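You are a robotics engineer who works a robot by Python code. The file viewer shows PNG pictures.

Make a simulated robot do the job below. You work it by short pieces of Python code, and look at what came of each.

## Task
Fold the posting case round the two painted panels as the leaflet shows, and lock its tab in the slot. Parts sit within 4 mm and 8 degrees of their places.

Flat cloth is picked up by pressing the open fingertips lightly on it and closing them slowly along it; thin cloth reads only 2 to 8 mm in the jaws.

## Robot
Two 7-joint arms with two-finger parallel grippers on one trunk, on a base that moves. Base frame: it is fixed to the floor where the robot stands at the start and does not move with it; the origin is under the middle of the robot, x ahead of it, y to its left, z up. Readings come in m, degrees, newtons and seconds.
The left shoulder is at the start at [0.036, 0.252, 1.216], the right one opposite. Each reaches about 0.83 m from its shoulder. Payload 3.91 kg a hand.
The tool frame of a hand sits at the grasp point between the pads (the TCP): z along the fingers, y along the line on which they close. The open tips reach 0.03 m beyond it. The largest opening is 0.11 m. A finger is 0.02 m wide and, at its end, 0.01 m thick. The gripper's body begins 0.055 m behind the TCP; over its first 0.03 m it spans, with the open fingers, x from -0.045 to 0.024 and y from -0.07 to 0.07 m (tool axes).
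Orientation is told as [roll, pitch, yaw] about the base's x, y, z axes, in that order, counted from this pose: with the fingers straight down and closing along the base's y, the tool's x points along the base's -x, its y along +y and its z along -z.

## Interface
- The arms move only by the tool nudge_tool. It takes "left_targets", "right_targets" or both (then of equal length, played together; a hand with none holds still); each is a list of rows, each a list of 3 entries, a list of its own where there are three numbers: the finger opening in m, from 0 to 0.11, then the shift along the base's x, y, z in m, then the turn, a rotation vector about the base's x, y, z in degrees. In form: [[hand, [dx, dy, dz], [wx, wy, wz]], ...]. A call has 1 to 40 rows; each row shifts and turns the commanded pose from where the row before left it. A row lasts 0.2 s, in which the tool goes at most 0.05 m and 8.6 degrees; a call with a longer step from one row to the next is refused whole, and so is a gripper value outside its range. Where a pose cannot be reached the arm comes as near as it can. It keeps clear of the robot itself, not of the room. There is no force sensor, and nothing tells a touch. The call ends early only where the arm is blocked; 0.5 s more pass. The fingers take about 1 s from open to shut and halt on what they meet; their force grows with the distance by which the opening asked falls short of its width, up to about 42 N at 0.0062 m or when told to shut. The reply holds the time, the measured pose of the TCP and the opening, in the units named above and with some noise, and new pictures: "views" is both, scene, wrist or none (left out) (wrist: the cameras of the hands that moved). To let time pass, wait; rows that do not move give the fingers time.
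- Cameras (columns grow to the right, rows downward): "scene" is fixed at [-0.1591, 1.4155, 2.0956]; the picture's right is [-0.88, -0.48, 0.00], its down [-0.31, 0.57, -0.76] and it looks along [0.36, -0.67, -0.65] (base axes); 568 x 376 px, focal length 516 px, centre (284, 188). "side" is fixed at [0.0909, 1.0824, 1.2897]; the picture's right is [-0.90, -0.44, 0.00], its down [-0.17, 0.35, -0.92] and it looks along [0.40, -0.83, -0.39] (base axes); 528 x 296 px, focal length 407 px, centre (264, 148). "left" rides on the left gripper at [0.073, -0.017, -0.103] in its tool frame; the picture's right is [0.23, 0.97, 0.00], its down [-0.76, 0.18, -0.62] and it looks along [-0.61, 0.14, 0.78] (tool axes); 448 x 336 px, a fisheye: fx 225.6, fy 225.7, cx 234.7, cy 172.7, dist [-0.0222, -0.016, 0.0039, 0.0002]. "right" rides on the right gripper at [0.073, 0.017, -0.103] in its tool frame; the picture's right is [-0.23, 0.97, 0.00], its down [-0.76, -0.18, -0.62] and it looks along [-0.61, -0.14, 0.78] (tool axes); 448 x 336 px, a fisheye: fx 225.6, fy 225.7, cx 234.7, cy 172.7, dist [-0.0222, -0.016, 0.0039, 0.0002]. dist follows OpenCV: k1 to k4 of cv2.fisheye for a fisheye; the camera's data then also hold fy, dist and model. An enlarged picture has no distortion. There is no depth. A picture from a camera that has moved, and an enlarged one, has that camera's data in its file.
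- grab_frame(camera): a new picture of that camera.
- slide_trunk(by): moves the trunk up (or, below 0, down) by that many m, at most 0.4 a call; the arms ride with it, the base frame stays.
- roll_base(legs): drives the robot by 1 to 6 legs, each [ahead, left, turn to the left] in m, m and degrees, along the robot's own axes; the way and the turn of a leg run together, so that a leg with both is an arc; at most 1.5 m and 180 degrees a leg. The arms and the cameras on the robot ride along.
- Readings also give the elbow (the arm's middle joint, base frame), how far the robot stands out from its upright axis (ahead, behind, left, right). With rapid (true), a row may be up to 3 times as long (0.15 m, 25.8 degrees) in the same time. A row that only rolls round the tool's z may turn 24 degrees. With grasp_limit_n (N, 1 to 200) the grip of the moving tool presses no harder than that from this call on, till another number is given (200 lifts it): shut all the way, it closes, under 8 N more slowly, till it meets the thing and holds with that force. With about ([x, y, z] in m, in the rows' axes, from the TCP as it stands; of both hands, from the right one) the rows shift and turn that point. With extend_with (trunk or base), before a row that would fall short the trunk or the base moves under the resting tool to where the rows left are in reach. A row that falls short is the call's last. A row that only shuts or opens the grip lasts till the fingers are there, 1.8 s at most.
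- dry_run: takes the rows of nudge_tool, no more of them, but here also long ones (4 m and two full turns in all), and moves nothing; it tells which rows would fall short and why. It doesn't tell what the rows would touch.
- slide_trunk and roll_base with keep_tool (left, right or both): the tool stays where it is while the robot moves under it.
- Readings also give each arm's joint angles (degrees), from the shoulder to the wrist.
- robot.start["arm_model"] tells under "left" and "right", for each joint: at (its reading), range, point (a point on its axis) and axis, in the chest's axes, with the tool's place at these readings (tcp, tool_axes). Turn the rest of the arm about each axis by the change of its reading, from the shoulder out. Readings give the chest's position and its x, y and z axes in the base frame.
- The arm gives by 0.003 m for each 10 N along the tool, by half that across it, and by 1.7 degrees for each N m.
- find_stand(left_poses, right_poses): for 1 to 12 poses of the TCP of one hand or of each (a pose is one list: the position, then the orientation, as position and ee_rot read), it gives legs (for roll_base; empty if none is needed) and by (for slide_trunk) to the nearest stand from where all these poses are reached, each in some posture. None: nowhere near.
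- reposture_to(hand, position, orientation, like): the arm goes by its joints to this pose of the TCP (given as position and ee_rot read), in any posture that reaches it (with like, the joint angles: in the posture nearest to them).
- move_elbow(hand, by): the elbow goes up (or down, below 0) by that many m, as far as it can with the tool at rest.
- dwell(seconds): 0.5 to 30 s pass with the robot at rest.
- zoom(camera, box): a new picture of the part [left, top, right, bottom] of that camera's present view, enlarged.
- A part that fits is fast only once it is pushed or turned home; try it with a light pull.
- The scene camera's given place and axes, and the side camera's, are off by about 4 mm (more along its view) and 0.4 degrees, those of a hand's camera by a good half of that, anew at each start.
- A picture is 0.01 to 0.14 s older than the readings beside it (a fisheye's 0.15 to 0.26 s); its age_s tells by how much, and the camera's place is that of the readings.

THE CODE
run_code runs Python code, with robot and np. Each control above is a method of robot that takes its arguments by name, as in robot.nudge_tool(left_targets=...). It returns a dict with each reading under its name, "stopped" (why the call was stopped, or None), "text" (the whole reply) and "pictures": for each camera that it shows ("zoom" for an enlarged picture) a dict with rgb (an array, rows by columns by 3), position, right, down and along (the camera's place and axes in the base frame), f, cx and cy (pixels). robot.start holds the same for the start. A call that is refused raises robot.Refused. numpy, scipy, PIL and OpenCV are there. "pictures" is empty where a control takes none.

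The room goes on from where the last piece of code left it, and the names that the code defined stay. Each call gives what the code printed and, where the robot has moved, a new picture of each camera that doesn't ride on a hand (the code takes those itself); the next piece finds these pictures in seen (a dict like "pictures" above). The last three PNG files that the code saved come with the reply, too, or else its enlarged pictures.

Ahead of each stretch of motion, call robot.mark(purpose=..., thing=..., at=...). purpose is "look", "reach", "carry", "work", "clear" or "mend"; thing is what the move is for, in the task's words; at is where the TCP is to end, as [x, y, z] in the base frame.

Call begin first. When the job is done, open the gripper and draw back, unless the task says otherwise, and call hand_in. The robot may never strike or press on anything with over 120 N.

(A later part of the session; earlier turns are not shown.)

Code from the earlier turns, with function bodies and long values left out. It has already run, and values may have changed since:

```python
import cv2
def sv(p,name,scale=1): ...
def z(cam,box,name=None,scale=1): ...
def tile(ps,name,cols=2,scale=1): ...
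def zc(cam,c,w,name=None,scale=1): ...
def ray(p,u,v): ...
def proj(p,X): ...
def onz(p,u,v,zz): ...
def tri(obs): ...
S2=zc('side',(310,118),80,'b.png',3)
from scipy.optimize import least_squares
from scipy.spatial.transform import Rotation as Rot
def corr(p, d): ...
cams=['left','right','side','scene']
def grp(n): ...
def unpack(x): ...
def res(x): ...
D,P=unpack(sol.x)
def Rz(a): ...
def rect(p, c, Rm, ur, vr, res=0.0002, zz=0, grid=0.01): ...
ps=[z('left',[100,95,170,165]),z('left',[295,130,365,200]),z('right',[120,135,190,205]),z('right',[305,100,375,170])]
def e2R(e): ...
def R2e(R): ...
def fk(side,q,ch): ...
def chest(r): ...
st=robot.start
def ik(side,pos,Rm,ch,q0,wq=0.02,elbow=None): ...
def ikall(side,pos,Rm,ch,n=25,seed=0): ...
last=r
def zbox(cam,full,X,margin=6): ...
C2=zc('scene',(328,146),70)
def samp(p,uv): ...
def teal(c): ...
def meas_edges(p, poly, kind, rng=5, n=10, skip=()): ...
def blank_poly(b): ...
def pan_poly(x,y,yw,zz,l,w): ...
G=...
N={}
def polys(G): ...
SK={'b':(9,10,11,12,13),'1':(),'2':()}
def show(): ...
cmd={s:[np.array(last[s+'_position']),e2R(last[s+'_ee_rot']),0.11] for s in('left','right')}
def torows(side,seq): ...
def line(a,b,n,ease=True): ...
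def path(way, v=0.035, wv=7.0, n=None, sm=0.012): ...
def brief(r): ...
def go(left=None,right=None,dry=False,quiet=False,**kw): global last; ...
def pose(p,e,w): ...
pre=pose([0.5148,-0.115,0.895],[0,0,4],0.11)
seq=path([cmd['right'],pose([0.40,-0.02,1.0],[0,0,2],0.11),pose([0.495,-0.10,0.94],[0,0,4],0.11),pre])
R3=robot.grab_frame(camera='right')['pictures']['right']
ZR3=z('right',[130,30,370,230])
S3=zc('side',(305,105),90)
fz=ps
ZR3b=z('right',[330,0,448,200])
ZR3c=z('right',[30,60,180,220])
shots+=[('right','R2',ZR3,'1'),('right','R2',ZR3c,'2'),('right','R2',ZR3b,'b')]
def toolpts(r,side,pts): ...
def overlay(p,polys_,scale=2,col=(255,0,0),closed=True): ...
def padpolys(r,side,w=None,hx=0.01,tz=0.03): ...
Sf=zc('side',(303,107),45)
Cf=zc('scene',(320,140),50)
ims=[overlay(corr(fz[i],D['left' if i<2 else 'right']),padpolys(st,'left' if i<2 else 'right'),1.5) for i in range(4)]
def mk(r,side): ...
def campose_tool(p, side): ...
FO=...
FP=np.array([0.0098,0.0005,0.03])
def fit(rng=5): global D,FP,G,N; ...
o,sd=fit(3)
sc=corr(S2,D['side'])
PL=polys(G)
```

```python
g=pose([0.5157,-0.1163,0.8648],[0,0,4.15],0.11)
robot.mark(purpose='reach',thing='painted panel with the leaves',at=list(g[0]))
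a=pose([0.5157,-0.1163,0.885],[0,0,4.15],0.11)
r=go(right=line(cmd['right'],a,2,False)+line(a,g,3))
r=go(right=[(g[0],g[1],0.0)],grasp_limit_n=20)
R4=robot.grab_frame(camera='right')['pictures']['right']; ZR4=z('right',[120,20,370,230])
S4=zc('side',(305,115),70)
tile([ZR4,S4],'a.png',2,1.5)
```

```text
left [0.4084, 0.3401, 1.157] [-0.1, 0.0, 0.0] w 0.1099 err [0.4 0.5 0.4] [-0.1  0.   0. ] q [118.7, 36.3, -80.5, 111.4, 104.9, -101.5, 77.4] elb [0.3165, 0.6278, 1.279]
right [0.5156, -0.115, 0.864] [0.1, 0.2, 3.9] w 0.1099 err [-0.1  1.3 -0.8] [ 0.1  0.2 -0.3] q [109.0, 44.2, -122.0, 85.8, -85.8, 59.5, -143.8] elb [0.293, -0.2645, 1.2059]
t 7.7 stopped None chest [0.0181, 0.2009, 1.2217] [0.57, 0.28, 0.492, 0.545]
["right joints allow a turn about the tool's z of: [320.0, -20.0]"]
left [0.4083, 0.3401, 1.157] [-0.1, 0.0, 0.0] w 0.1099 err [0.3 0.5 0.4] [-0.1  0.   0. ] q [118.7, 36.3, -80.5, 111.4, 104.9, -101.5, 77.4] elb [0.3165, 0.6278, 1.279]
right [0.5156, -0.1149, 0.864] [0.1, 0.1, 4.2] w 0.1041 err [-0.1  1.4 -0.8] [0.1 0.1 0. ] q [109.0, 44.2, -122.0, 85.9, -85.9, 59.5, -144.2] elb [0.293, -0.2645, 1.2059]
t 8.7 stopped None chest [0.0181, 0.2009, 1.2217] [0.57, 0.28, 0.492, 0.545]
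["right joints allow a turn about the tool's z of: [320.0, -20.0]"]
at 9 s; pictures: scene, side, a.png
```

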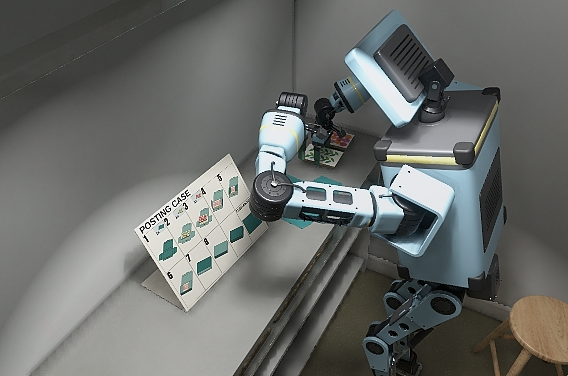

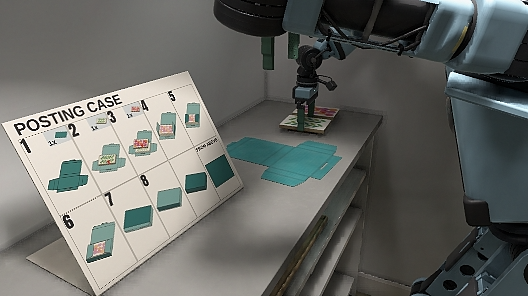

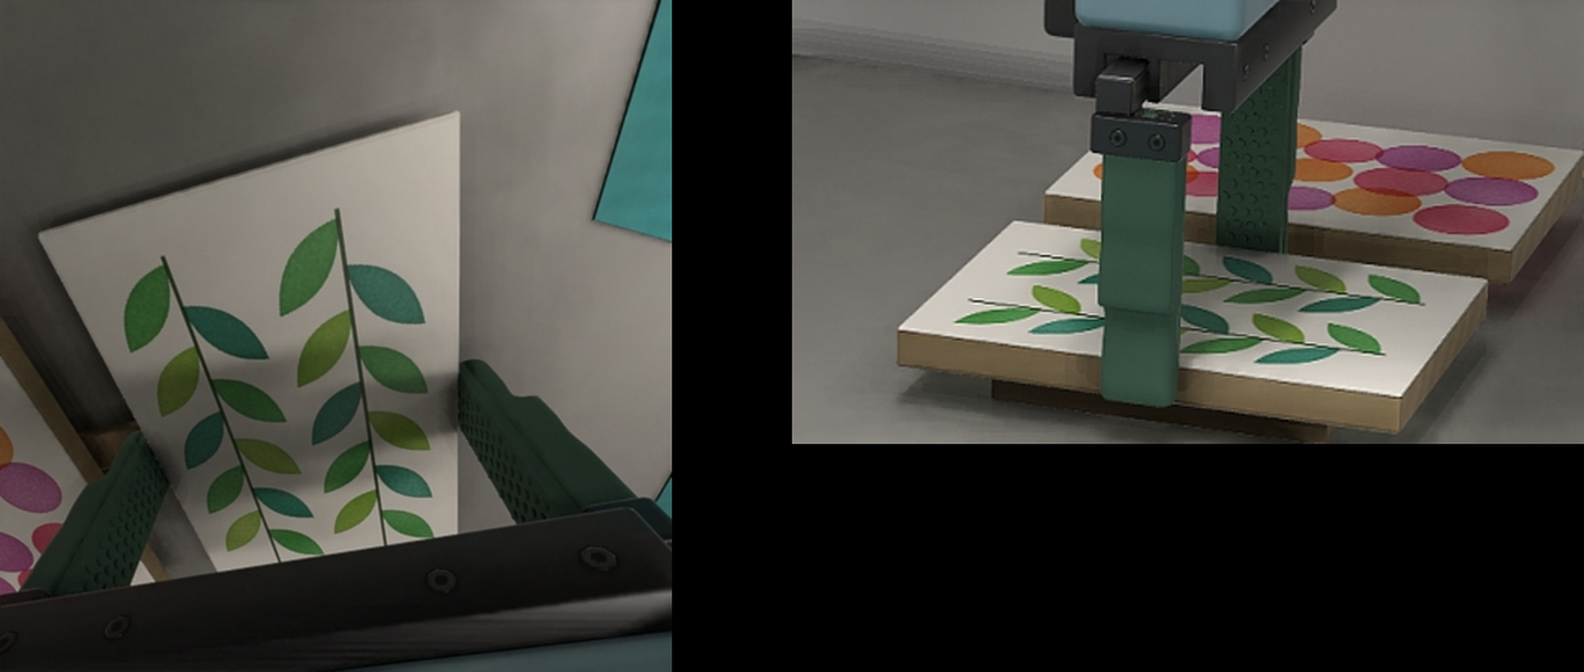

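```python
def Bp(u,v,h=0.0):
    return np.array([BX[0],BX[1],ZT+h])+Rz(BX[2])@np.array([u,v,0.])
BX=np.array([G[0],G[1],G[2]]); ZT=0.8205
yb=np.degrees(BX[2])
pl=Bp(0.002,0,0.0325)
robot.mark(purpose='carry',thing='painted panel with the leaves',at=list(pl))
way=[cmd['right'],pose(g[0]+[0,0.002,0.022],[0,0,4],0),pose(g[0]+[-0.012,0.04,0.045],[0,0,-10],0),pose(pl+[0.012,-0.03,0.05],[0,0,yb-80],0),pose(pl+[0,0,0.018],[0,0,yb-90],0)]
seq=path(way,v=0.03,wv=7)
go(right=seq,dry=True)
r=go(right=seq)
R5=robot.grab_frame(camera='right')['pictures']['right']; ZR5=z('right',[90,0,400,230])
S5=zc('side',(295,150),110)
tile([R5,ZR5,S5],'a.png',2,1.3)
```

```text
dry 19 every row is in reach
left [0.4084, 0.3401, 1.1571] [-0.1, 0.0, 0.0] w 0.1099 err [0.4 0.5 0.5] [-0.1  0.   0. ] q [118.6, 36.3, -80.6, 111.4, 104.9, -101.4, 77.4] elb [0.3165, 0.6278, 1.279]
right [0.4383, 0.1285, 0.8714] [0.0, -0.1, -94.4] w 0.1041 err [1.  2.7 0.4] [-0.1  0.  -0. ] q [108.8, 18.3, -119.5, 98.0, -92.5, 61.2, -5.8] elb [0.3614, -0.1319, 1.213]
t 13.0 stopped None chest [0.018, 0.201, 1.222] [0.505, 0.28, 0.492, 0.403]
["right joints allow a turn about the tool's z of: [180.0, -160.0]"]
at 13 s; pictures: scene, side, a.png
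```

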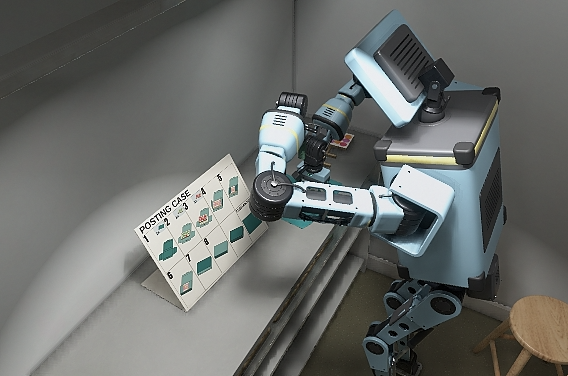

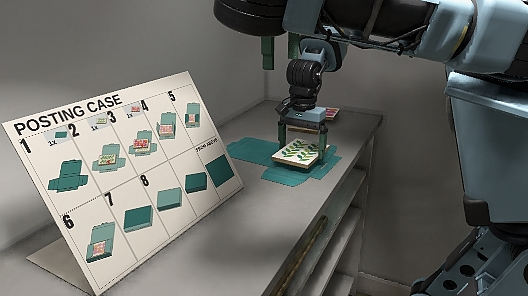

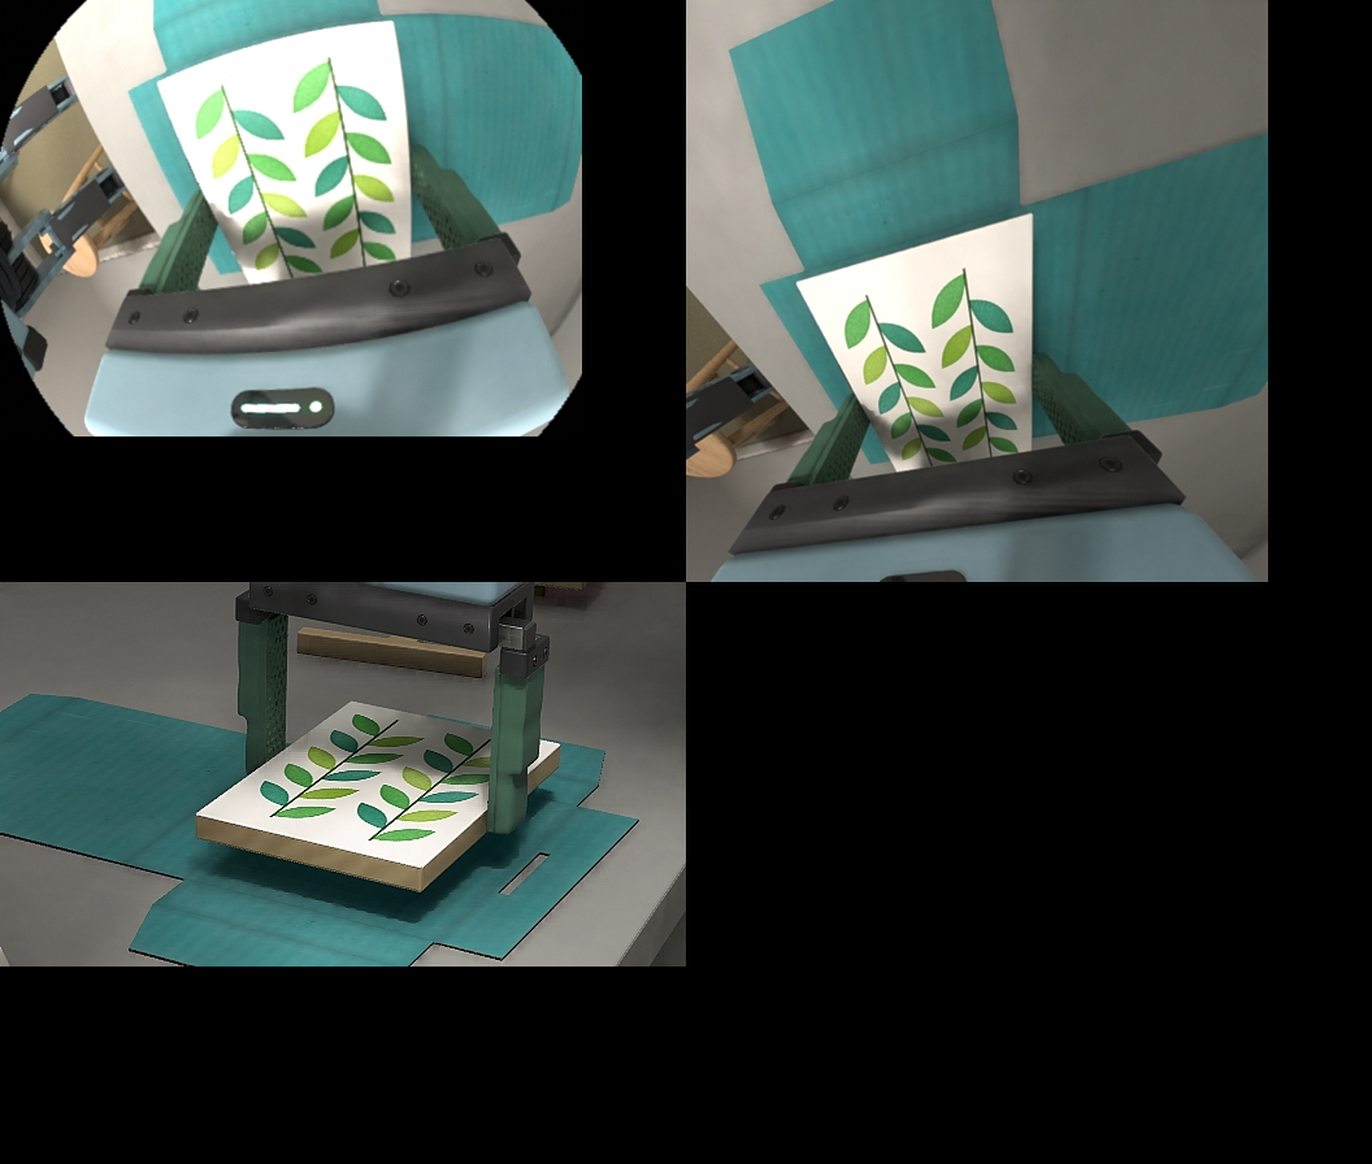

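```python
def fitpose(items,polyf,x0,kind,sig,rng=(8,3),skip=()):
    x=np.array(x0,float); x0=x.copy()
    for rg in rng:
        M=[]
        for pc in items:
            m=meas_edges(pc,polyf(x),kind,rg,skip=skip)
            if m: M.append((pc,np.array([a[0] for a in m]),np.array([a[2] for a in m])))
        def parts(x):
            out=[]
            for pc,ii,uv in M:
                q=proj(pc,polyf(x)); a=q[ii]; b=q[(ii+1)%len(q)]
                d=(b-a)/np.linalg.norm(b-a,axis=1)[:,None]; out.append(d[:,0]*(uv-a)[:,1]-d[:,1]*(uv-a)[:,0])
            return out
        s=least_squares(lambda x:np.r_[np.concatenate(parts(x)),(x-x0)/np.array(sig)],x,loss='soft_l1',x_scale=0.001); x=s.x
    return x,[(len(r),sorted(set(m[1].tolist())),round(float(np.median(np.abs(r))),2)) for m,r in zip(M,parts(x))]
ZR5b=z('right',[110,0,330,220])
rc=corr(ZR5,D['right']); sc=corr(S5,D['side']); rc2=corr(ZR5b,D['right'])
bp=lambda x: blank_poly(np.r_[x,G[4:13]])
pp=lambda x: pan_poly(*x,G[20],G[21])
for nm,it in(('hand',[rc,rc2]),('side',[sc]),('both',[rc,rc2,sc])):
    xb,ib=fitpose(it,bp,G[:4],'teal',[0.01,0.01,0.1,0.0002 if nm=='side' else 0.01],skip=SK['b'])
    xp,ip=fitpose(it,pp,[0.4383,0.1285,np.radians(-94.4),0.8512],'white',[0.01,0.01,0.1,0.0002 if nm=='side' else 0.01])
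    print(nm,xb,ib,'\n',xp,ip,'\n rel',Rz(xb[2]).T@np.r_[xp[:2]-xb[:2],xp[3]-xb[3]]*1000,np.degrees(xp[2]-xb[2]))
```

```text
hand [ 0.4353  0.1256 -0.0797  0.8214] [(43, [0, 1, 2, 3, 4, 5, 6, 15, 16, 22, 23], 0.08), (20, [0, 1, 2, 5, 6, 16, 22, 23], 0.03)] 
 [ 0.4379  0.126  -1.6493  0.8509] [(22, [0, 2, 3], 0.08), (23, [0, 2, 3], 0.08)] 
 rel [ 2.5661  0.6369 29.4831] -89.9327238393004
side [ 0.4352  0.1261 -0.0772  0.8218] [(52, [0, 1, 4, 5, 6, 14, 15, 16, 19, 20, 21, 22, 23], 0.07)] 
 [ 0.4381  0.1264 -1.6505  0.8512] [(22, [0, 1, 2, 3], 0.14)] 
 rel [ 2.8301  0.5487 29.3682] -90.1477768101534
both [ 0.4354  0.1255 -0.0786  0.8215] [(42, [0, 1, 2, 3, 4, 5, 6, 15, 16, 22, 23], 0.12), (20, [0, 1, 2, 5, 6, 16, 22, 23], 0.09), (52, [0, 1, 4, 5, 6, 14, 15, 16, 19, 20, 21, 22, 23], 0.09)] 
 [ 0.4379  0.126  -1.6497  0.8511] [(22, [0, 2, 3], 0.1), (23, [0, 2, 3], 0.1), (22, [0, 1, 2, 3], 0.31)] 
 rel [ 2.4706  0.6689 29.5545] -90.01486079612391
at 13 s; pictures: 071_zoom.png
```

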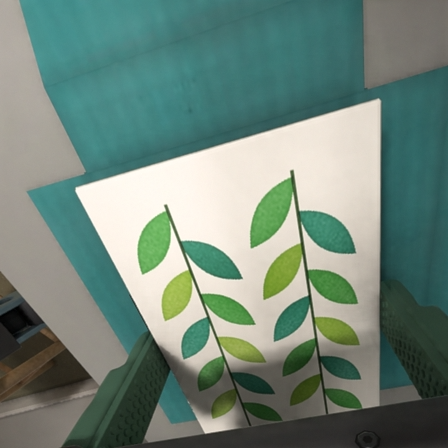

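```python
xp,ip=fitpose([corr(ZR4,D['right'])],pp,[0.5161,-0.1165,np.radians(4.1),0.8438],'white',[0.01,0.01,0.1,0.01]); print(xp,ip)
im1=overlay(corr(S5,D['side']),padpolys(last,'right'),2.5)
def sync(*sides):
    for s in sides: cmd[s]=[np.array(last[s+'_position']),e2R(last[s+'_ee_rot']),cmd[s][2]]
def rel(side,d,w=None,rot=None):
    p,R,ww=cmd[side]
    return (p+np.array(d),R if rot is None else Rot.from_rotvec(np.radians(rot)).as_matrix()@R,ww if w is None else w)
sync('right')
r=go(right=line(cmd['right'],rel('right',[-0.0006,-0.0006,-0.0186]),4))
S6=zc('side',(300,158),70); ZR6=z('right',[110,0,330,220])
tile([im1,cv2.resize(S6['rgb'],None,fx=2.5,fy=2.5)],'a.png',1)
xb,ib=fitpose([corr(ZR6,D['right']),corr(S6,D['side'])],bp,G[:4],'teal',[0.01,0.01,0.1,0.01],skip=SK['b'])
xp,ip=fitpose([corr(ZR6,D['right']),corr(S6,D['side'])],pp,[0.4373,0.1254,np.radians(-94.5),0.8328],'white',[0.01,0.01,0.1,0.01])
print(xb,xp,'rel',Rz(xb[2]).T@np.r_[xp[:2]-xb[:2],xp[3]-xb[3]]*1000,np.degrees(xp[2]-xb[2]))
```

```text
[ 0.5172 -0.1161  0.0691  0.8436] [(19, [0, 2, 3], 0.06)]
left [0.4082, 0.3402, 1.1571] [-0.1, 0.0, 0.0] w 0.1099 err [0.2 0.6 0.5] [-0.1  0.   0. ] q [118.6, 36.3, -80.6, 111.4, 104.9, -101.4, 77.4] elb [0.3165, 0.6278, 1.279]
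right [0.4364, 0.1263, 0.8528] [0.1, 0.0, -94.3] w 0.1041 err [-1.3 -1.6  0. ] [ 0.1 -0.1  0.1] q [107.5, 17.5, -121.3, 96.8, -93.7, 59.0, -5.5] elb [0.3643, -0.124, 1.2031]
t 14.2 stopped None chest [0.0178, 0.201, 1.2219] [0.504, 0.28, 0.492, 0.4]
["right joints allow a turn about the tool's z of: [180.0, -160.0]"]
[ 0.4351  0.1257 -0.0748  0.8217] [ 0.4367  0.1253 -1.6483  0.8331] rel [ 1.6182 -0.231  11.3351] -90.1567496716775
at 14 s; pictures: scene, side, a.png
```

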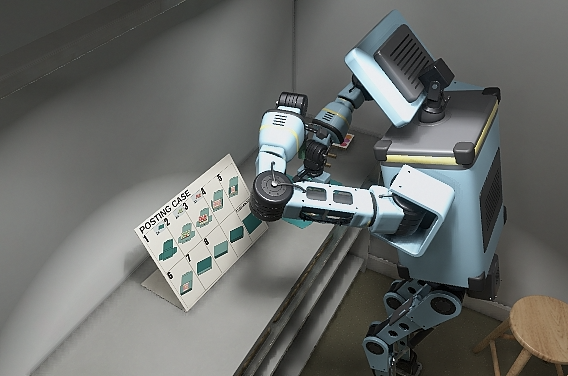

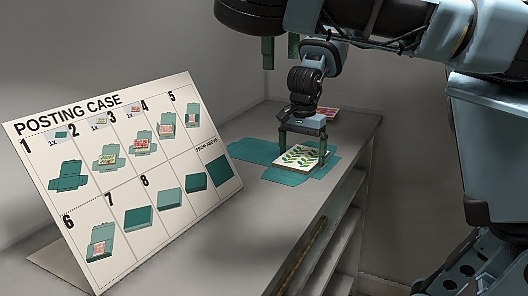

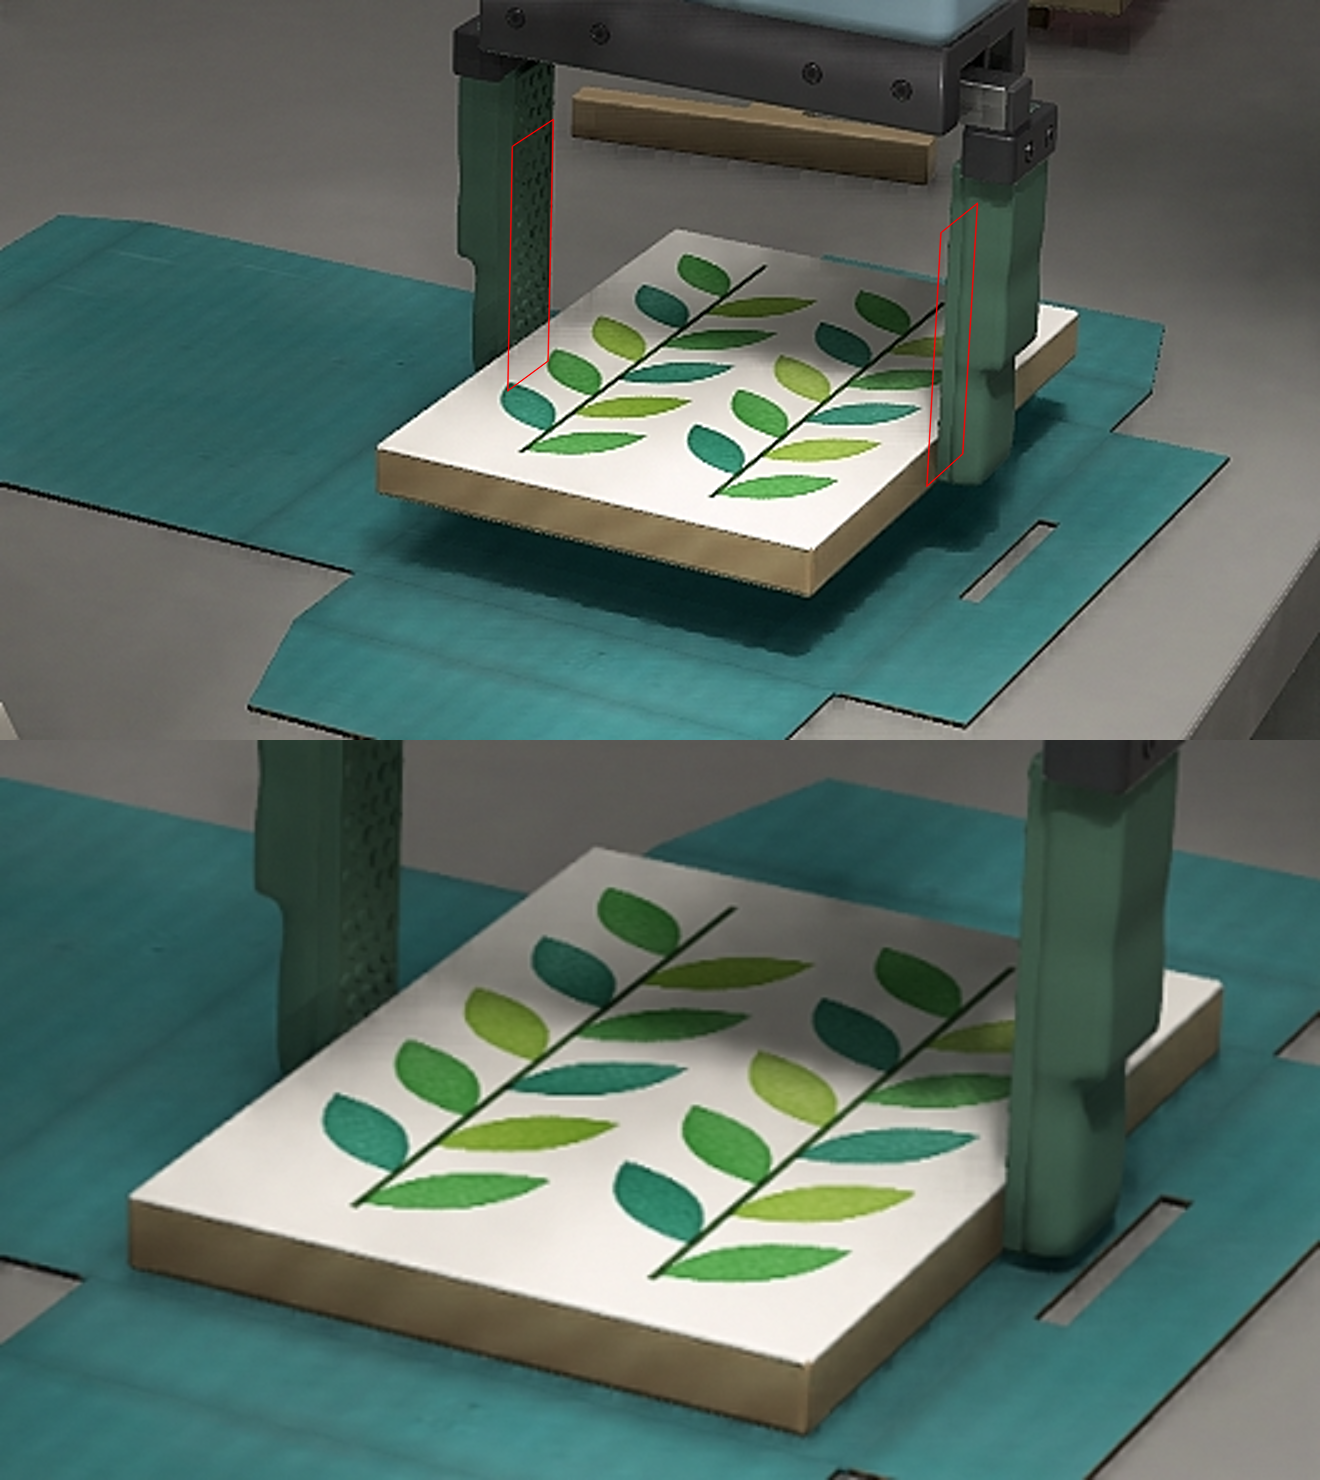

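```python
cmd['right']=[np.array([0.4371,0.1264,0.8525]),e2R([0,0,yb-90]),0.0]
def simpath(side,seq,q,ch):
    out=[]
    for p,R,w in seq:
        q,e=ik(side,p,R,ch,q,0.05); out.append((q,e,fk(side,q,ch)[2]))
    return out
p2=np.array([0.5264,-0.2511,0.865])
way=[cmd['right'],rel('right',[0,0,0.035]),pose([0.51,-0.2,0.92],[0,0,-8],0.11),pose(p2+[0,0,0.03],[0,0,4.1],0.11),pose(p2,[0,0,4.1],0.11)]
for dy in(0,0.05):
    ch=chest(last); ch=(ch[0]+[0,dy,0],ch[1])
    o=simpath('right',path(way),last['right_joint angles'],ch); print(dy,np.round(o[-1][0]),o[-1][2][3],min(a[2][3][1] for a in o))
ch=chest(last)
for j3 in(-146,-140,-130,-120,-100):
    def f(x):
        q=np.r_[x[:2],j3,x[2:]]; t,A,pj=fk('right',q,ch); return np.r_[(t-p2)*1000,np.degrees(Rot.from_matrix(A@e2R([0,0,4]).T).as_rotvec())]
    s=least_squares(f,[109,44,85,-85,59,-144]); q=np.r_[s.x[:2],j3,s.x[2:]]; print(np.round(q),fk('right',q,ch)[2][3])
```

```text
0 [ 107.   53. -121.   72.  -79.   60. -167.] [ 0.2592 -0.3001  1.2016] -0.3087200986350747
0.05 [  95.   58. -101.   68.  -90.   68. -171.] [ 0.235  -0.266   1.1688] -0.2708063827352287
[ 119.   45. -146.   72.  -62.   50. -172.] [ 0.2829 -0.2756  1.2431]
[ 117.   48. -140.   72.  -67.   52. -170.] [ 0.2763 -0.2836  1.233 ]
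[ 112.   51. -130.   72.  -74.   57. -168.] [ 0.2665 -0.2938  1.2159]
[ 107.   53. -120.   72.  -80.   61. -167.] [ 0.258  -0.301   1.1991]
[  95.   55. -100.   72.  -91.   69. -167.] [ 0.2442 -0.3084  1.1661]
at 14 s; pictures: none, as the robot has not moved
```

```python
ch=chest(last)
for dx,tilt in[(0,10),(0,15),(0.015,10),(0.01,15),(0,20),(0.02,12)]:
    Rg=Rz(np.radians(4.1))@e2R([0,tilt,0]); tip=p2+[0,0,-0.03]+Rz(np.radians(4.1))@[dx,0,0]; pg=tip-0.03*Rg[:,2]
    way=[cmd['right'],rel('right',[0,0,0.035]),(pg+[-0.03,0.08,0.06],Rz(np.radians(-25))@Rg,0.11),(pg+[0,0,0.03],Rg,0.11),(pg,Rg,0.11)]
    o=simpath('right',path(way),last['right_joint angles'],ch); print(dx,tilt,Rg[:,2],np.round(o[-1][0]),o[-1][1],o[-1][2][3],o[-1][2][5],min(a[2][3][1] for a in o))
```

```text
0 10 [-0.1732 -0.0124 -0.9848] [  93.   48.  -95.   60.  -90.   81. -171.] 3.391080651512599 [ 0.2719 -0.2799  1.1521] [ 0.5619 -0.2456  1.0521] -0.29222369929630176
0 15 [-0.2582 -0.0185 -0.9659] [  92.   45.  -95.   56.  -90.   85. -171.] 10.20334126930139 [ 0.2832 -0.2663  1.1477] [ 0.5746 -0.2393  1.0496] -0.28346895856159154
0.015 10 [-0.1732 -0.0124 -0.9848] [  93.   46.  -95.   57.  -90.   80. -171.] 8.174524773866423 [ 0.2813 -0.2694  1.1508] [ 0.5727 -0.2407  1.0529] -0.282893346048766
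0.01 15 [-0.2582 -0.0185 -0.9659] [  93.   44.  -95.   54.  -90.   85. -171.] 13.711184348723439 [ 0.2892 -0.2593  1.1478] [ 0.5812 -0.236   1.0503] -0.27669497313412544
0 20 [-0.3411 -0.0245 -0.9397] [  92.   42.  -95.   52.  -90.   89. -171.] 17.780343055057408 [ 0.2934 -0.253   1.1446] [ 0.5854 -0.2333  1.0464] -0.27401866061502655
0.02 12 [-0.2074 -0.0149 -0.9781] [  93.   44.  -96.   54.  -90.   82. -171.] 12.764647939689485 [ 0.2888 -0.2603  1.1495] [ 0.5809 -0.2365  1.0525] -0.27577714749592075
at 14 s; pictures: none, as the robot has not moved
```

```python
def swivel(side,pos,Rm,ch,q0,j3):
    def f(x):
        q=np.r_[x[:2],j3,x[2:]]; t,A,pj=fk(side,q,ch); return np.r_[(t-pos)*1000,np.degrees(Rot.from_matrix(A@Rm.T).as_rotvec())]
    s=least_squares(f,np.delete(q0,2)); q=np.r_[s.x[:2],j3,s.x[2:]]; return q,fk(side,q,ch)[2][3],np.linalg.norm(s.fun)
for j3 in(-50,-35,-20,-10):
    print(swivel('right',p2+[0,0,0.04],e2R([0,0,184]),ch,[55,38,-20,74,-140,102,-2],j3))
qa,_=ik('right',cmd['right'][0]+[0,0,0.05],cmd['right'][1],ch,last['right_joint angles'],0.05)
qb=swivel('right',p2+[0,0,0.04],e2R([0,0,184]),ch,[55,38,-20,74,-140,102,-2],-20)[0]
for t in np.linspace(0,1,9):
    q=qa+t*(qb-qa); tc,A,pj=fk('right',q,ch); print(np.round(q),tc,np.round(R2e(A)),pj[3])
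way=[pose(p2+[0,0,0.04],[0,0,184],0),pose(p2,[0,0,184],0),pose(p2+[0,0,0.04],[0,0,184],0),pose(pl+[0,0,0.05],[0,0,85.6],0),pose(pl+[0,0,0.011],[0,0,85.6],0),pose(Bp(0,-0.133,0.03),[0,0,85.6],0)]
for q,e,pj in simpath('right',path(way),qb,ch)[::3]: print(np.round(q),round(e,1),pj[3])
```

```text
(array([  69.0881,   52.7545,  -50.    ,   75.6809, -113.1789,   92.0013,   10.6214]), array([ 0.222 , -0.3021,  1.096 ]), np.float64(2.5568835457438805e-13))
(array([  61.8317,   47.68  ,  -35.    ,   75.6821, -122.5023,   98.5486,    7.152 ]), array([ 0.2211, -0.2855,  1.0652]), np.float64(2.9480748842166744e-11))
(array([  56.538 ,   40.358 ,  -20.    ,   75.6828, -134.5022,  105.5076,    1.5   ]), array([ 0.2241, -0.2587,  1.033 ]), np.float64(1.0589570660430786e-09))
(array([  54.4631,   34.1931,  -10.    ,   75.683 , -144.5361,  109.9741,   -3.9888]), array([ 0.2294, -0.2338,  1.0129]), np.float64(3.003268358551268e-13))
[ 113.   19. -119.  101.  -90.   63.   -6.] [0.4371 0.1264 0.9025] [  0.   0. -94.] [ 0.3594 -0.1371  1.233 ]
[ 106.   22. -106.   98.  -95.   68.   -5.] [0.4636 0.1452 0.9213] [  2.   5. -98.] [ 0.3558 -0.1495  1.1996]
[  99.   25.  -94.   94. -101.   73.   -4.] [0.4957 0.1419 0.9396] [   3.   10. -105.] [ 0.3481 -0.1629  1.1677]
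[  92.   27.  -82.   91. -106.   79.   -3.] [0.5292 0.1157 0.9529] [   3.   12. -113.] [ 0.3362 -0.1773  1.1377]
[  85.   30.  -69.   88. -112.   84.   -2.] [0.5583 0.0677 0.9579] [   3.   14. -124.] [ 0.3205 -0.1927  1.1102]
[  78.   33.  -57.   85. -118.   89.   -1.] [0.5769 0.0014 0.9535] [   1.   13. -136.] [ 0.301  -0.2088  1.0855]
[  71.   35.  -45.   82. -123.   95.   -0.] [ 0.5797 -0.0781  0.941 ] [   0.   10. -149.] [ 0.2782 -0.2253  1.0641]
[  64.   38.  -32.   79. -129.  100.    1.] [ 0.5632 -0.1644  0.9234] [  -0.    6. -163.] [ 0.2523 -0.2421  1.0464]
[  57.   40.  -20.   76. -135.  106.    2.] [ 0.5264 -0.2511  0.905 ] [   0.   -0. -176.] [ 0.2241 -0.2587  1.033 ]
[  55.   40.  -20.   74. -135.  103.    1.] 0.0 [ 0.2218 -0.2562  1.0279]
[  56.   40.  -20.   76. -135.  106.    2.] 0.0 [ 0.224  -0.2584  1.0325]
[  52.   35.  -18.   86. -138.  111.   25.] 0.0 [ 0.2198 -0.2346  1.0051]
[  51.   31.  -22.   95. -138.  114.   55.] 0.0 [ 0.221  -0.2139  0.9896]
[  53.   29.  -33.  100. -135.  114.   88.] 0.0 [ 0.2328 -0.1973  0.9882]
[  56.   24.  -42.  103. -134.  114.  120.] 0.0 [ 0.2518 -0.1662  0.9875]
[  59.   16.  -50.  101. -135.  114.  149.] 0.0 [ 0.2697 -0.1231  0.9873]
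[  55.   18.  -51.  100. -138.  109.  150.] 0.0 [ 0.2501 -0.1344  0.9726]
[  51.   29.  -47.  106. -135.  107.  146.] 0.0 [ 0.2233 -0.1911  0.9766]
at 14 s; pictures: none, as the robot has not moved
```

```python
robot.mark(purpose='clear',thing='painted panel with the leaves',at=list(cmd['right'][0]+[0,0,0.07]))
o=rel('right',[0,0,0],0.11)
r=go(right=[o]+line(o,rel('right',[0,0,0.07],0.11),4),quiet=True)
tp=p2+[0,0,0.06]
qb=swivel('right',tp,e2R([0,0,184]),ch,[55,38,-20,74,-140,102,-2],-15)[0]; print(qb)
robot.mark(purpose='reach',thing='painted panel with the dots',at=list(p2))
r=robot.reposture_to(hand='right',position=[float(a) for a in tp],orientation=[0,0,-175.9],like=[float(a) for a in qb]); last=r
cmd['right']=[tp,e2R([0,0,-175.9]),0.11]; brief(r)
R7=robot.grab_frame(camera='right')['pictures']['right']; ZR7=z('right',[130,50,350,230])
S7=zc('side',(300,150),110)
tile([R7,ZR7,S7],'a.png',3,1.0)
xp,ip=fitpose([corr(ZR7,D['right'])],pp,[0.5257,-0.2513,np.radians(4.1),0.8438],'white',[0.01,0.01,0.1,0.01]); print(xp,ip)
```

```text
[  56.8299   38.0805  -15.       77.0375 -138.3331  110.2712   -0.323 ]
left [0.4083, 0.3401, 1.1571] [-0.1, 0.0, 0.0] w 0.1099 err [0.3 0.5 0.5] [-0.1  0.   0. ] q [118.7, 36.3, -80.5, 111.4, 105.0, -101.5, 77.5] elb [0.3164, 0.6244, 1.2758]
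right [0.5276, -0.2515, 0.9246] [-0.1, 0.2, -176.0] w 0.1099 err [ 1.2 -0.4 -0.4] [ 0.1 -0.2 -0.1] q [57.7, 40.3, -18.5, 77.2, -134.7, 108.5, 1.6] elb [0.2276, -0.2603, 1.0375]
t 19.9 stopped None chest [0.0182, 0.2009, 1.2214] [0.627, 0.28, 0.492, 0.535]
[ 0.5243 -0.2515  0.0675  0.8428] [(35, [0, 1, 2, 3], 0.07)]
at 20 s; pictures: scene, side, a.png
```

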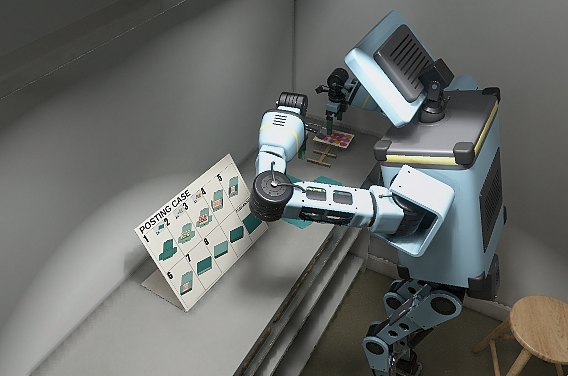

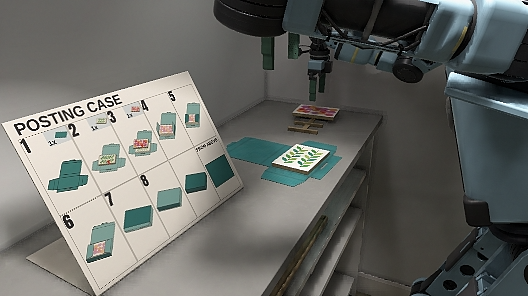

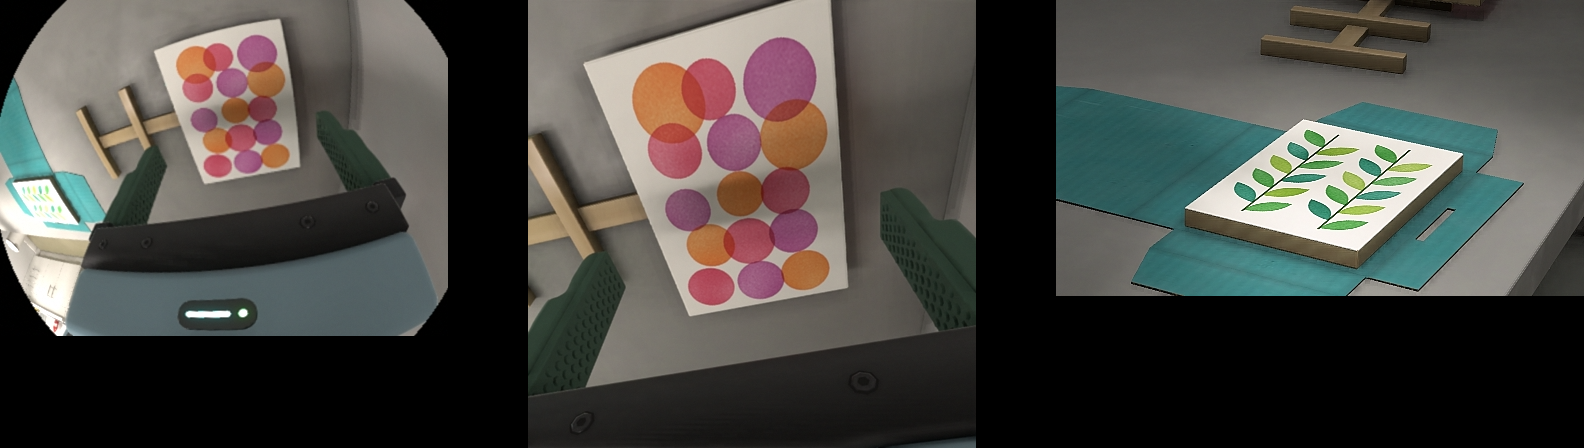

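```python
shots+=[('right','R3',ZR7,'2'),('right','R4',ZR5,'b'),('right','R4',ZR5b,'b'),('right','R5',ZR6,'b')]
o,sd=fit(4); print(o[-4:]); show()
for k in N: print(k,N[k][:3]*1000,np.degrees(N[k][3:]))
xp,ip=fitpose([corr(ZR7,D['right'])],pp,[0.5257,-0.2513,np.radians(4.1),0.8438],'white',[0.01,0.01,0.1,0.01]); print(xp,ip)
d=np.array([xp[0],xp[1],xp[3]+0.021])-np.array(last['right_position']); print(d)
assert abs(d[1])<0.002
d[2]=0.8645-cmd['right'][0][2]
g=rel('right',d)
a=rel('right',[d[0],d[1],-0.03])
r=go(right=line(cmd['right'],a,2,False)+line(a,g,4))
r=go(right=[(g[0],g[1],0.0)],grasp_limit_n=20)
ZR8=z('right',[120,20,370,230]); S8=zc('side',(315,105),70)
tile([ZR8,S8],'a.png',2,1.5)
```

```text
finger [0.0099 0.0013 0.03  ] [-0.   0.8  0.  -0.6 -0.   0.   0.9  0.1 -0.2  0.3  0.4  0.1 -0.5 -0.6 -0.4  0.7 -0.6 -0.1 -0.1  0.1 -0.9  0.6 -0.1  0.8]
[('right', 'R3', '2', 27, 0.1), ('right', 'R4', 'b', 42, 0.09), ('right', 'R4', 'b', 20, 0.05), ('right', 'R5', 'b', 13, 0.05)]
blank [0.435 0.126] -4.430611860743122 0.8220139354371351 [ 77.6743  57.5034 105.4146 145.2466  45.5947  87.1481 207.4952 230.4406  69.7332]
p1 [ 0.5158 -0.1166] 4.076935655824744 p2 [ 0.5253 -0.2514] 4.03525240223187 [0.844  0.1477 0.1049]
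left [ 0.1213  0.94   -1.6099] [-0.0302  0.0615  0.0309]
right [-1.2216 -0.0589 -1.5011] [ 0.2315 -0.1075  0.0684]
side [ 3.0081 -0.182  -0.0134] [-0.067   0.1705  0.0788]
scene [-0.7517  4.6268 -0.0519] [-0.1475 -0.4108 -0.0996]
L0 [-1.3671  0.2193  0.3242] [-0.064  -0.0149 -0.0087]
L1 [ 0.2034 -0.6    -0.2016] [ 0.077  -0.0329  0.0111]
R0 [-0.1843  0.367  -0.2337] [-0.016   0.01    0.0462]
R1 [ 1.3029 -0.0182 -0.1064] [-0.0227  0.0572 -0.0123]
R2 [ 0.1413 -0.9322  0.7919] [ 0.0924 -0.0907  0.0904]
R3 [-0.2458 -0.0913 -0.7013] [ 0.0187  0.004  -0.0313]
R4 [-0.42    0.0364 -0.0142] [-0.015   0.0399 -0.0803]
R5 [ 0.2082 -0.0171 -0.2591] [0.0034 0.0005 0.0104]
[ 0.5246 -0.2516  0.0679  0.8434] [(35, [0, 1, 2, 3], 0.06)]
[-0.003  -0.0001 -0.0602]
left [0.4083, 0.3401, 1.157] [-0.1, 0.0, 0.0] w 0.1099 err [0.3 0.5 0.4] [-0.1  0.   0. ] q [118.7, 36.3, -80.5, 111.4, 104.9, -101.5, 77.5] elb [0.3151, 0.6254, 1.2789]
right [0.5233, -0.2499, 0.8649] [-0.1, -0.1, -175.9] w 0.1099 err [-0.1  1.3  0.4] [ 0.1  0.1 -0. ] q [55.4, 42.3, -26.4, 73.2, -130.8, 97.9, 2.8] elb [0.215, -0.2622, 1.0348]
t 21.5 stopped None chest [0.0181, 0.2009, 1.2215] [0.625, 0.28, 0.492, 0.543]
["right joints allow a turn about the tool's z of: [180.0, -180.0]"]
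left [0.4083, 0.3401, 1.157] [-0.1, 0.0, 0.0] w 0.1099 err [0.3 0.5 0.4] [-0.1  0.   0. ] q [118.7, 36.3, -80.5, 111.4, 104.9, -101.5, 77.5] elb [0.3151, 0.6254, 1.2789]
right [0.5233, -0.2498, 0.8648] [-0.1, -0.1, -175.9] w 0.1045 err [-0.1  1.4  0.3] [ 0.1  0.1 -0. ] q [55.4, 42.3, -26.4, 73.2, -130.8, 97.9, 2.8] elb [0.215, -0.2622, 1.0348]
t 22.4 stopped None chest [0.0182, 0.2009, 1.2215] [0.625, 0.28, 0.492, 0.543]
["right joints allow a turn about the tool's z of: [180.0, -180.0]"]
at 22 s; pictures: scene, side, a.png
```

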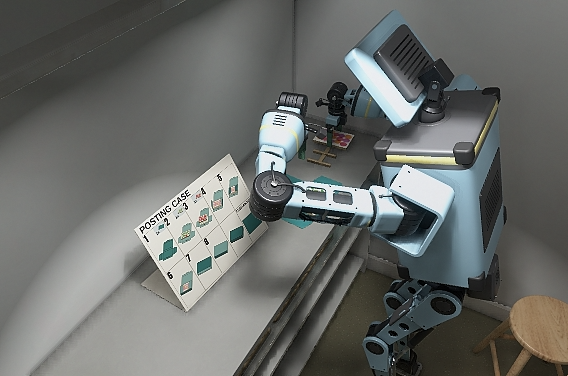

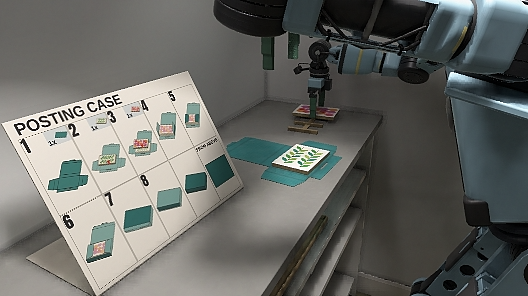

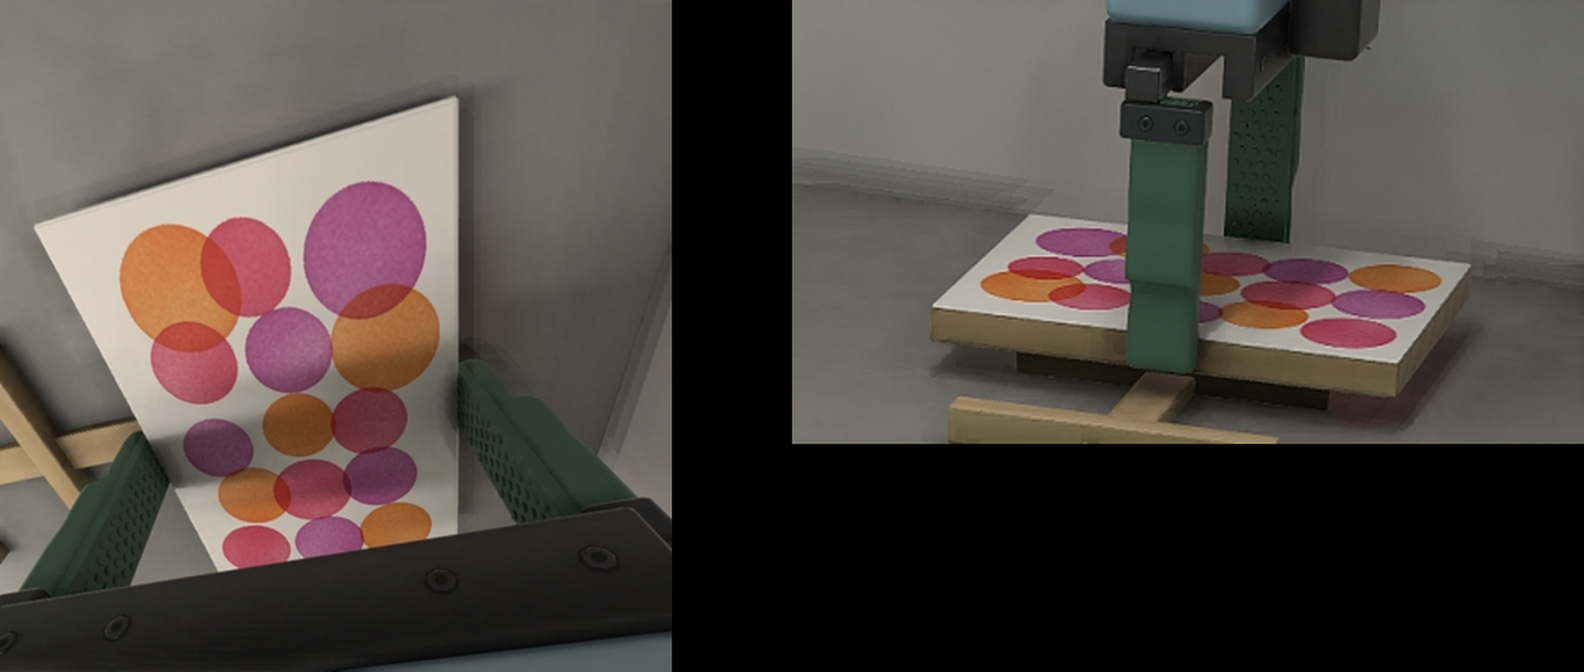

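```python
xp,ip=fitpose([corr(ZR8,D['right'])],pp,[0.5253,-0.2505,np.radians(4.1),0.8438],'white',[0.01,0.01,0.1,0.01])
off=e2R(last['right_ee_rot']).T@(np.array([xp[0],xp[1],xp[3]])-last['right_position']); print(xp,off)
BX=np.array([G[0],G[1],G[2]]); yb=np.degrees(BX[2]); ZT=0.8207
Rp=e2R([0,0,yb+90]); pl2=Bp(0.002,0,0.0233)-Rp@off; print(pl2)
robot.mark(purpose='carry',thing='painted panel with the dots',at=list(pl2))
g0=cmd['right'][0]
way=[cmd['right'],pose(g0+[0,0.003,0.022],[0,0,-176],0),pose(g0+[-0.012,0.06,0.045],[0,0,-186],0),pose(pl2+[0.012,-0.04,0.045],[0,0,yb+100],0),(pl2+[0,0,0.012],Rp,0)]
seq=path(way,v=0.035,wv=7)
rr=go(right=seq,dry=True)
assert 'every row' in rr['text']
r=go(right=seq)
ZR9=z('right',[90,0,400,230]); ZR9b=z('right',[110,0,330,220])
S9=zc('side',(295,152),110)
tile([ZR9,S9],'a.png',2,1.5)
it=[corr(ZR9,D['right']),corr(ZR9b,D['right']),corr(S9,D['side'])]
xb,ib=fitpose(it,bp,G[:4],'teal',[0.01,0.01,0.1,0.01],skip=SK['b'])
c=np.array(last['right_position'])+Rp@off
xp,ip=fitpose(it,pp,[c[0],c[1],np.radians(-94.5),c[2]],'white',[0.01,0.01,0.1,0.01],rng=(5,3))
print(xb,xp,ip,'rel',Rz(xb[2]).T@np.r_[xp[:2]-xb[:2],xp[3]-xb[3]]*1000,np.degrees(xp[2]-xb[2]))
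```

```text
[ 0.5245 -0.2506  0.0725  0.8438] [0.0012 0.0009 0.021 ]
[0.438  0.1269 0.865 ]
dry 20 every row is in reach
left [0.4083, 0.3401, 1.1571] [-0.1, 0.0, 0.0] w 0.1099 err [0.3 0.5 0.5] [-0.1  0.   0. ] q [118.7, 36.3, -80.5, 111.4, 105.0, -101.5, 77.5] elb [0.3151, 0.6254, 1.2789]
right [0.4387, 0.1272, 0.8772] [-0.2, 0.0, 85.6] w 0.1045 err [0.7 0.3 0.2] [-0.  -0.2  0. ] q [67.0, 20.2, -64.6, 98.9, -126.7, 102.5, 160.4] elb [0.2906, -0.1421, 1.0189]
t 26.9 stopped None chest [0.0182, 0.2009, 1.2214] [0.505, 0.28, 0.492, 0.412]
["right joints allow a turn about the tool's z of: [20.0, -340.0]"]
[ 0.4351  0.1273 -0.0794  0.822 ] [ 0.4373  0.1251 -1.6499  0.857 ] [(23, [0, 1, 2], 0.42), (23, [0, 1, 2], 0.79), (21, [0, 1, 2, 3], 0.49)] rel [ 2.3784 -2.056  35.064 ] -89.98211369312634
at 27 s; pictures: scene, side, a.png
```

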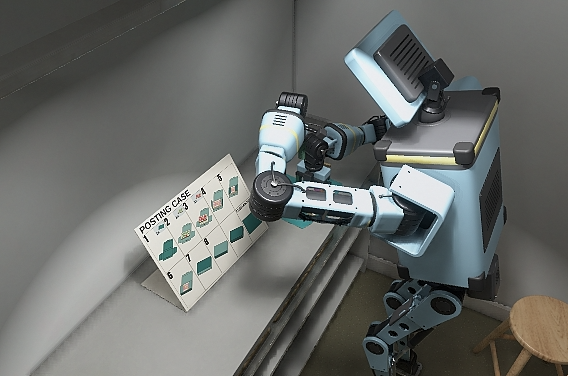

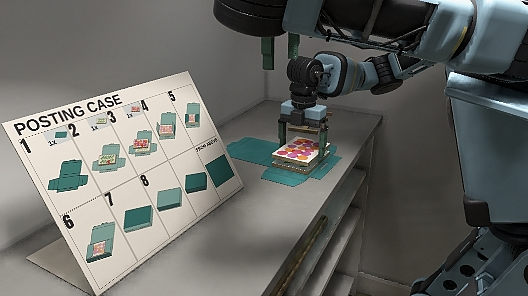

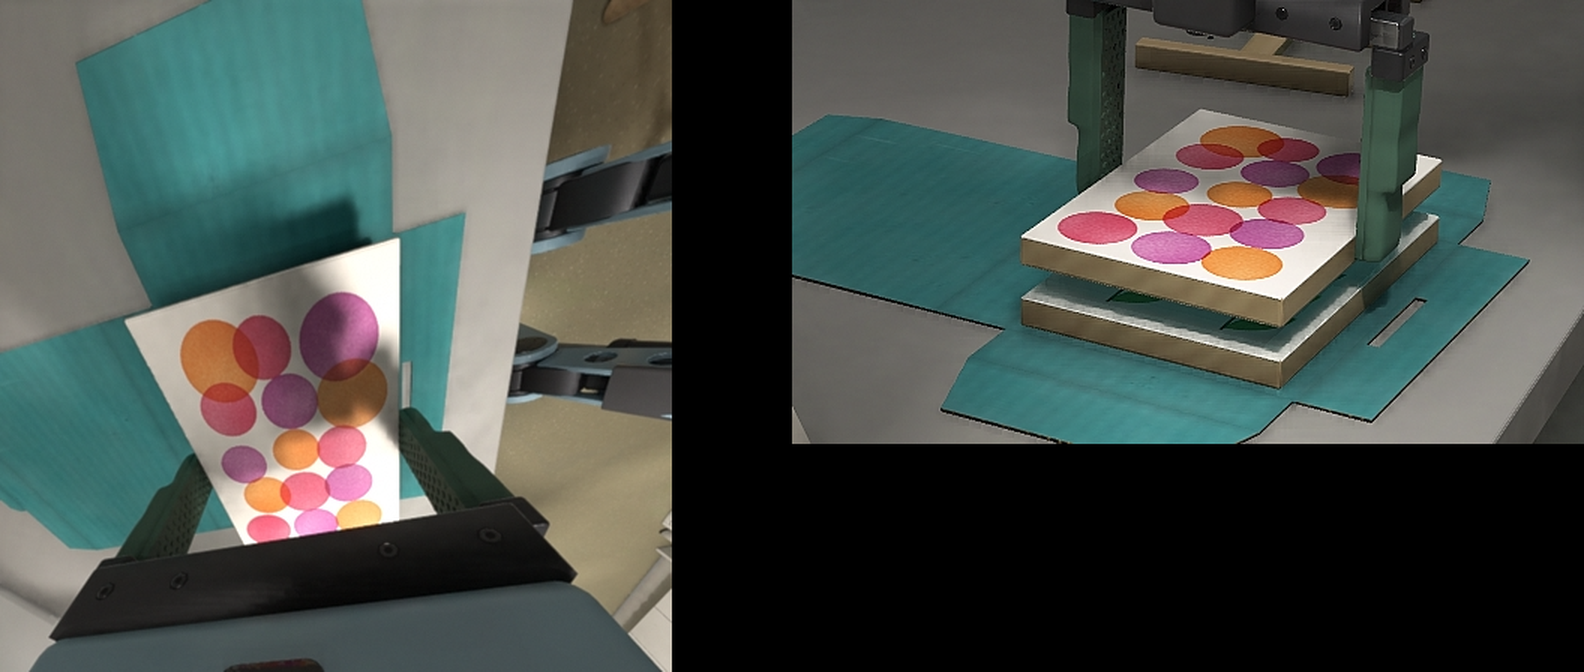

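```python
def pp6(x):
    return np.array([x[0],x[1],x[3]])+np.array([(-1,-1,0),(1,-1,0),(1,1,0),(-1,1,0)])*np.array([G[20]/2,G[21]/2,0])@(Rz(x[2])@Rot.from_rotvec([x[4],x[5],0]).as_matrix()).T
for nm,it2 in(('hand',it[:2]),('side',it[2:])):
    xb,ib=fitpose(it2,bp,G[:4],'teal',[0.01,0.01,0.1,0.0002 if nm=='side' else 0.01],skip=SK['b'])
    xp,ip=fitpose(it2,pp6,[c[0],c[1],np.radians(-94.5),c[2],0,0],'white',[0.01,0.01,0.1,0.0002 if nm=='side' else 0.01,0.05,0.05],rng=(5,3))
    print(nm,xb,ib,'\n',xp,ip,'\n rel',Rz(xb[2]).T@np.r_[xp[:2]-xb[:2],xp[3]-xb[3]]*1000,np.degrees([xp[2]-xb[2],xp[4],xp[5]]))
print(c)
xp1,ip=fitpose([corr(S7,D['side'])],pp,[0.4367,0.1253,np.radians(-94.5),0.833],'white',[0.01,0.01,0.1,0.0001],rng=(5,3)); print(xp1,ip)
```

```text
hand [ 0.4354  0.1277 -0.0796  0.8206] [(46, [0, 6, 7, 8, 16, 17, 18, 19, 20, 21, 22, 23], 0.24), (26, [0, 6, 7, 16, 17, 18, 21, 22, 23], 0.42)] 
 [ 0.4374  0.1251 -1.6491  0.8561 -0.0001 -0.0004] [(23, [0, 1, 2], 0.14), (23, [0, 1, 2], 0.12)] 
 rel [ 2.1597 -2.4112 35.4695] [-89.9266  -0.0053  -0.0235]
side [ 0.435   0.126  -0.0774  0.822 ] [(55, [0, 1, 3, 4, 5, 6, 14, 15, 16, 19, 20, 21, 22, 23], 0.1)] 
 [ 0.4382  0.1234 -1.647   0.8562  0.0063  0.0051] [(17, [0, 2, 3], 0.02)] 
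 rel [ 3.3818 -2.333  34.1671] [-89.9294   0.3598   0.2944]
[0.4377 0.1261 0.8562]
[ 0.437   0.1244 -1.6494  0.833 ] [(40, [0, 1, 2, 3], 0.19)]
at 27 s; pictures: none, as the robot has not moved
```

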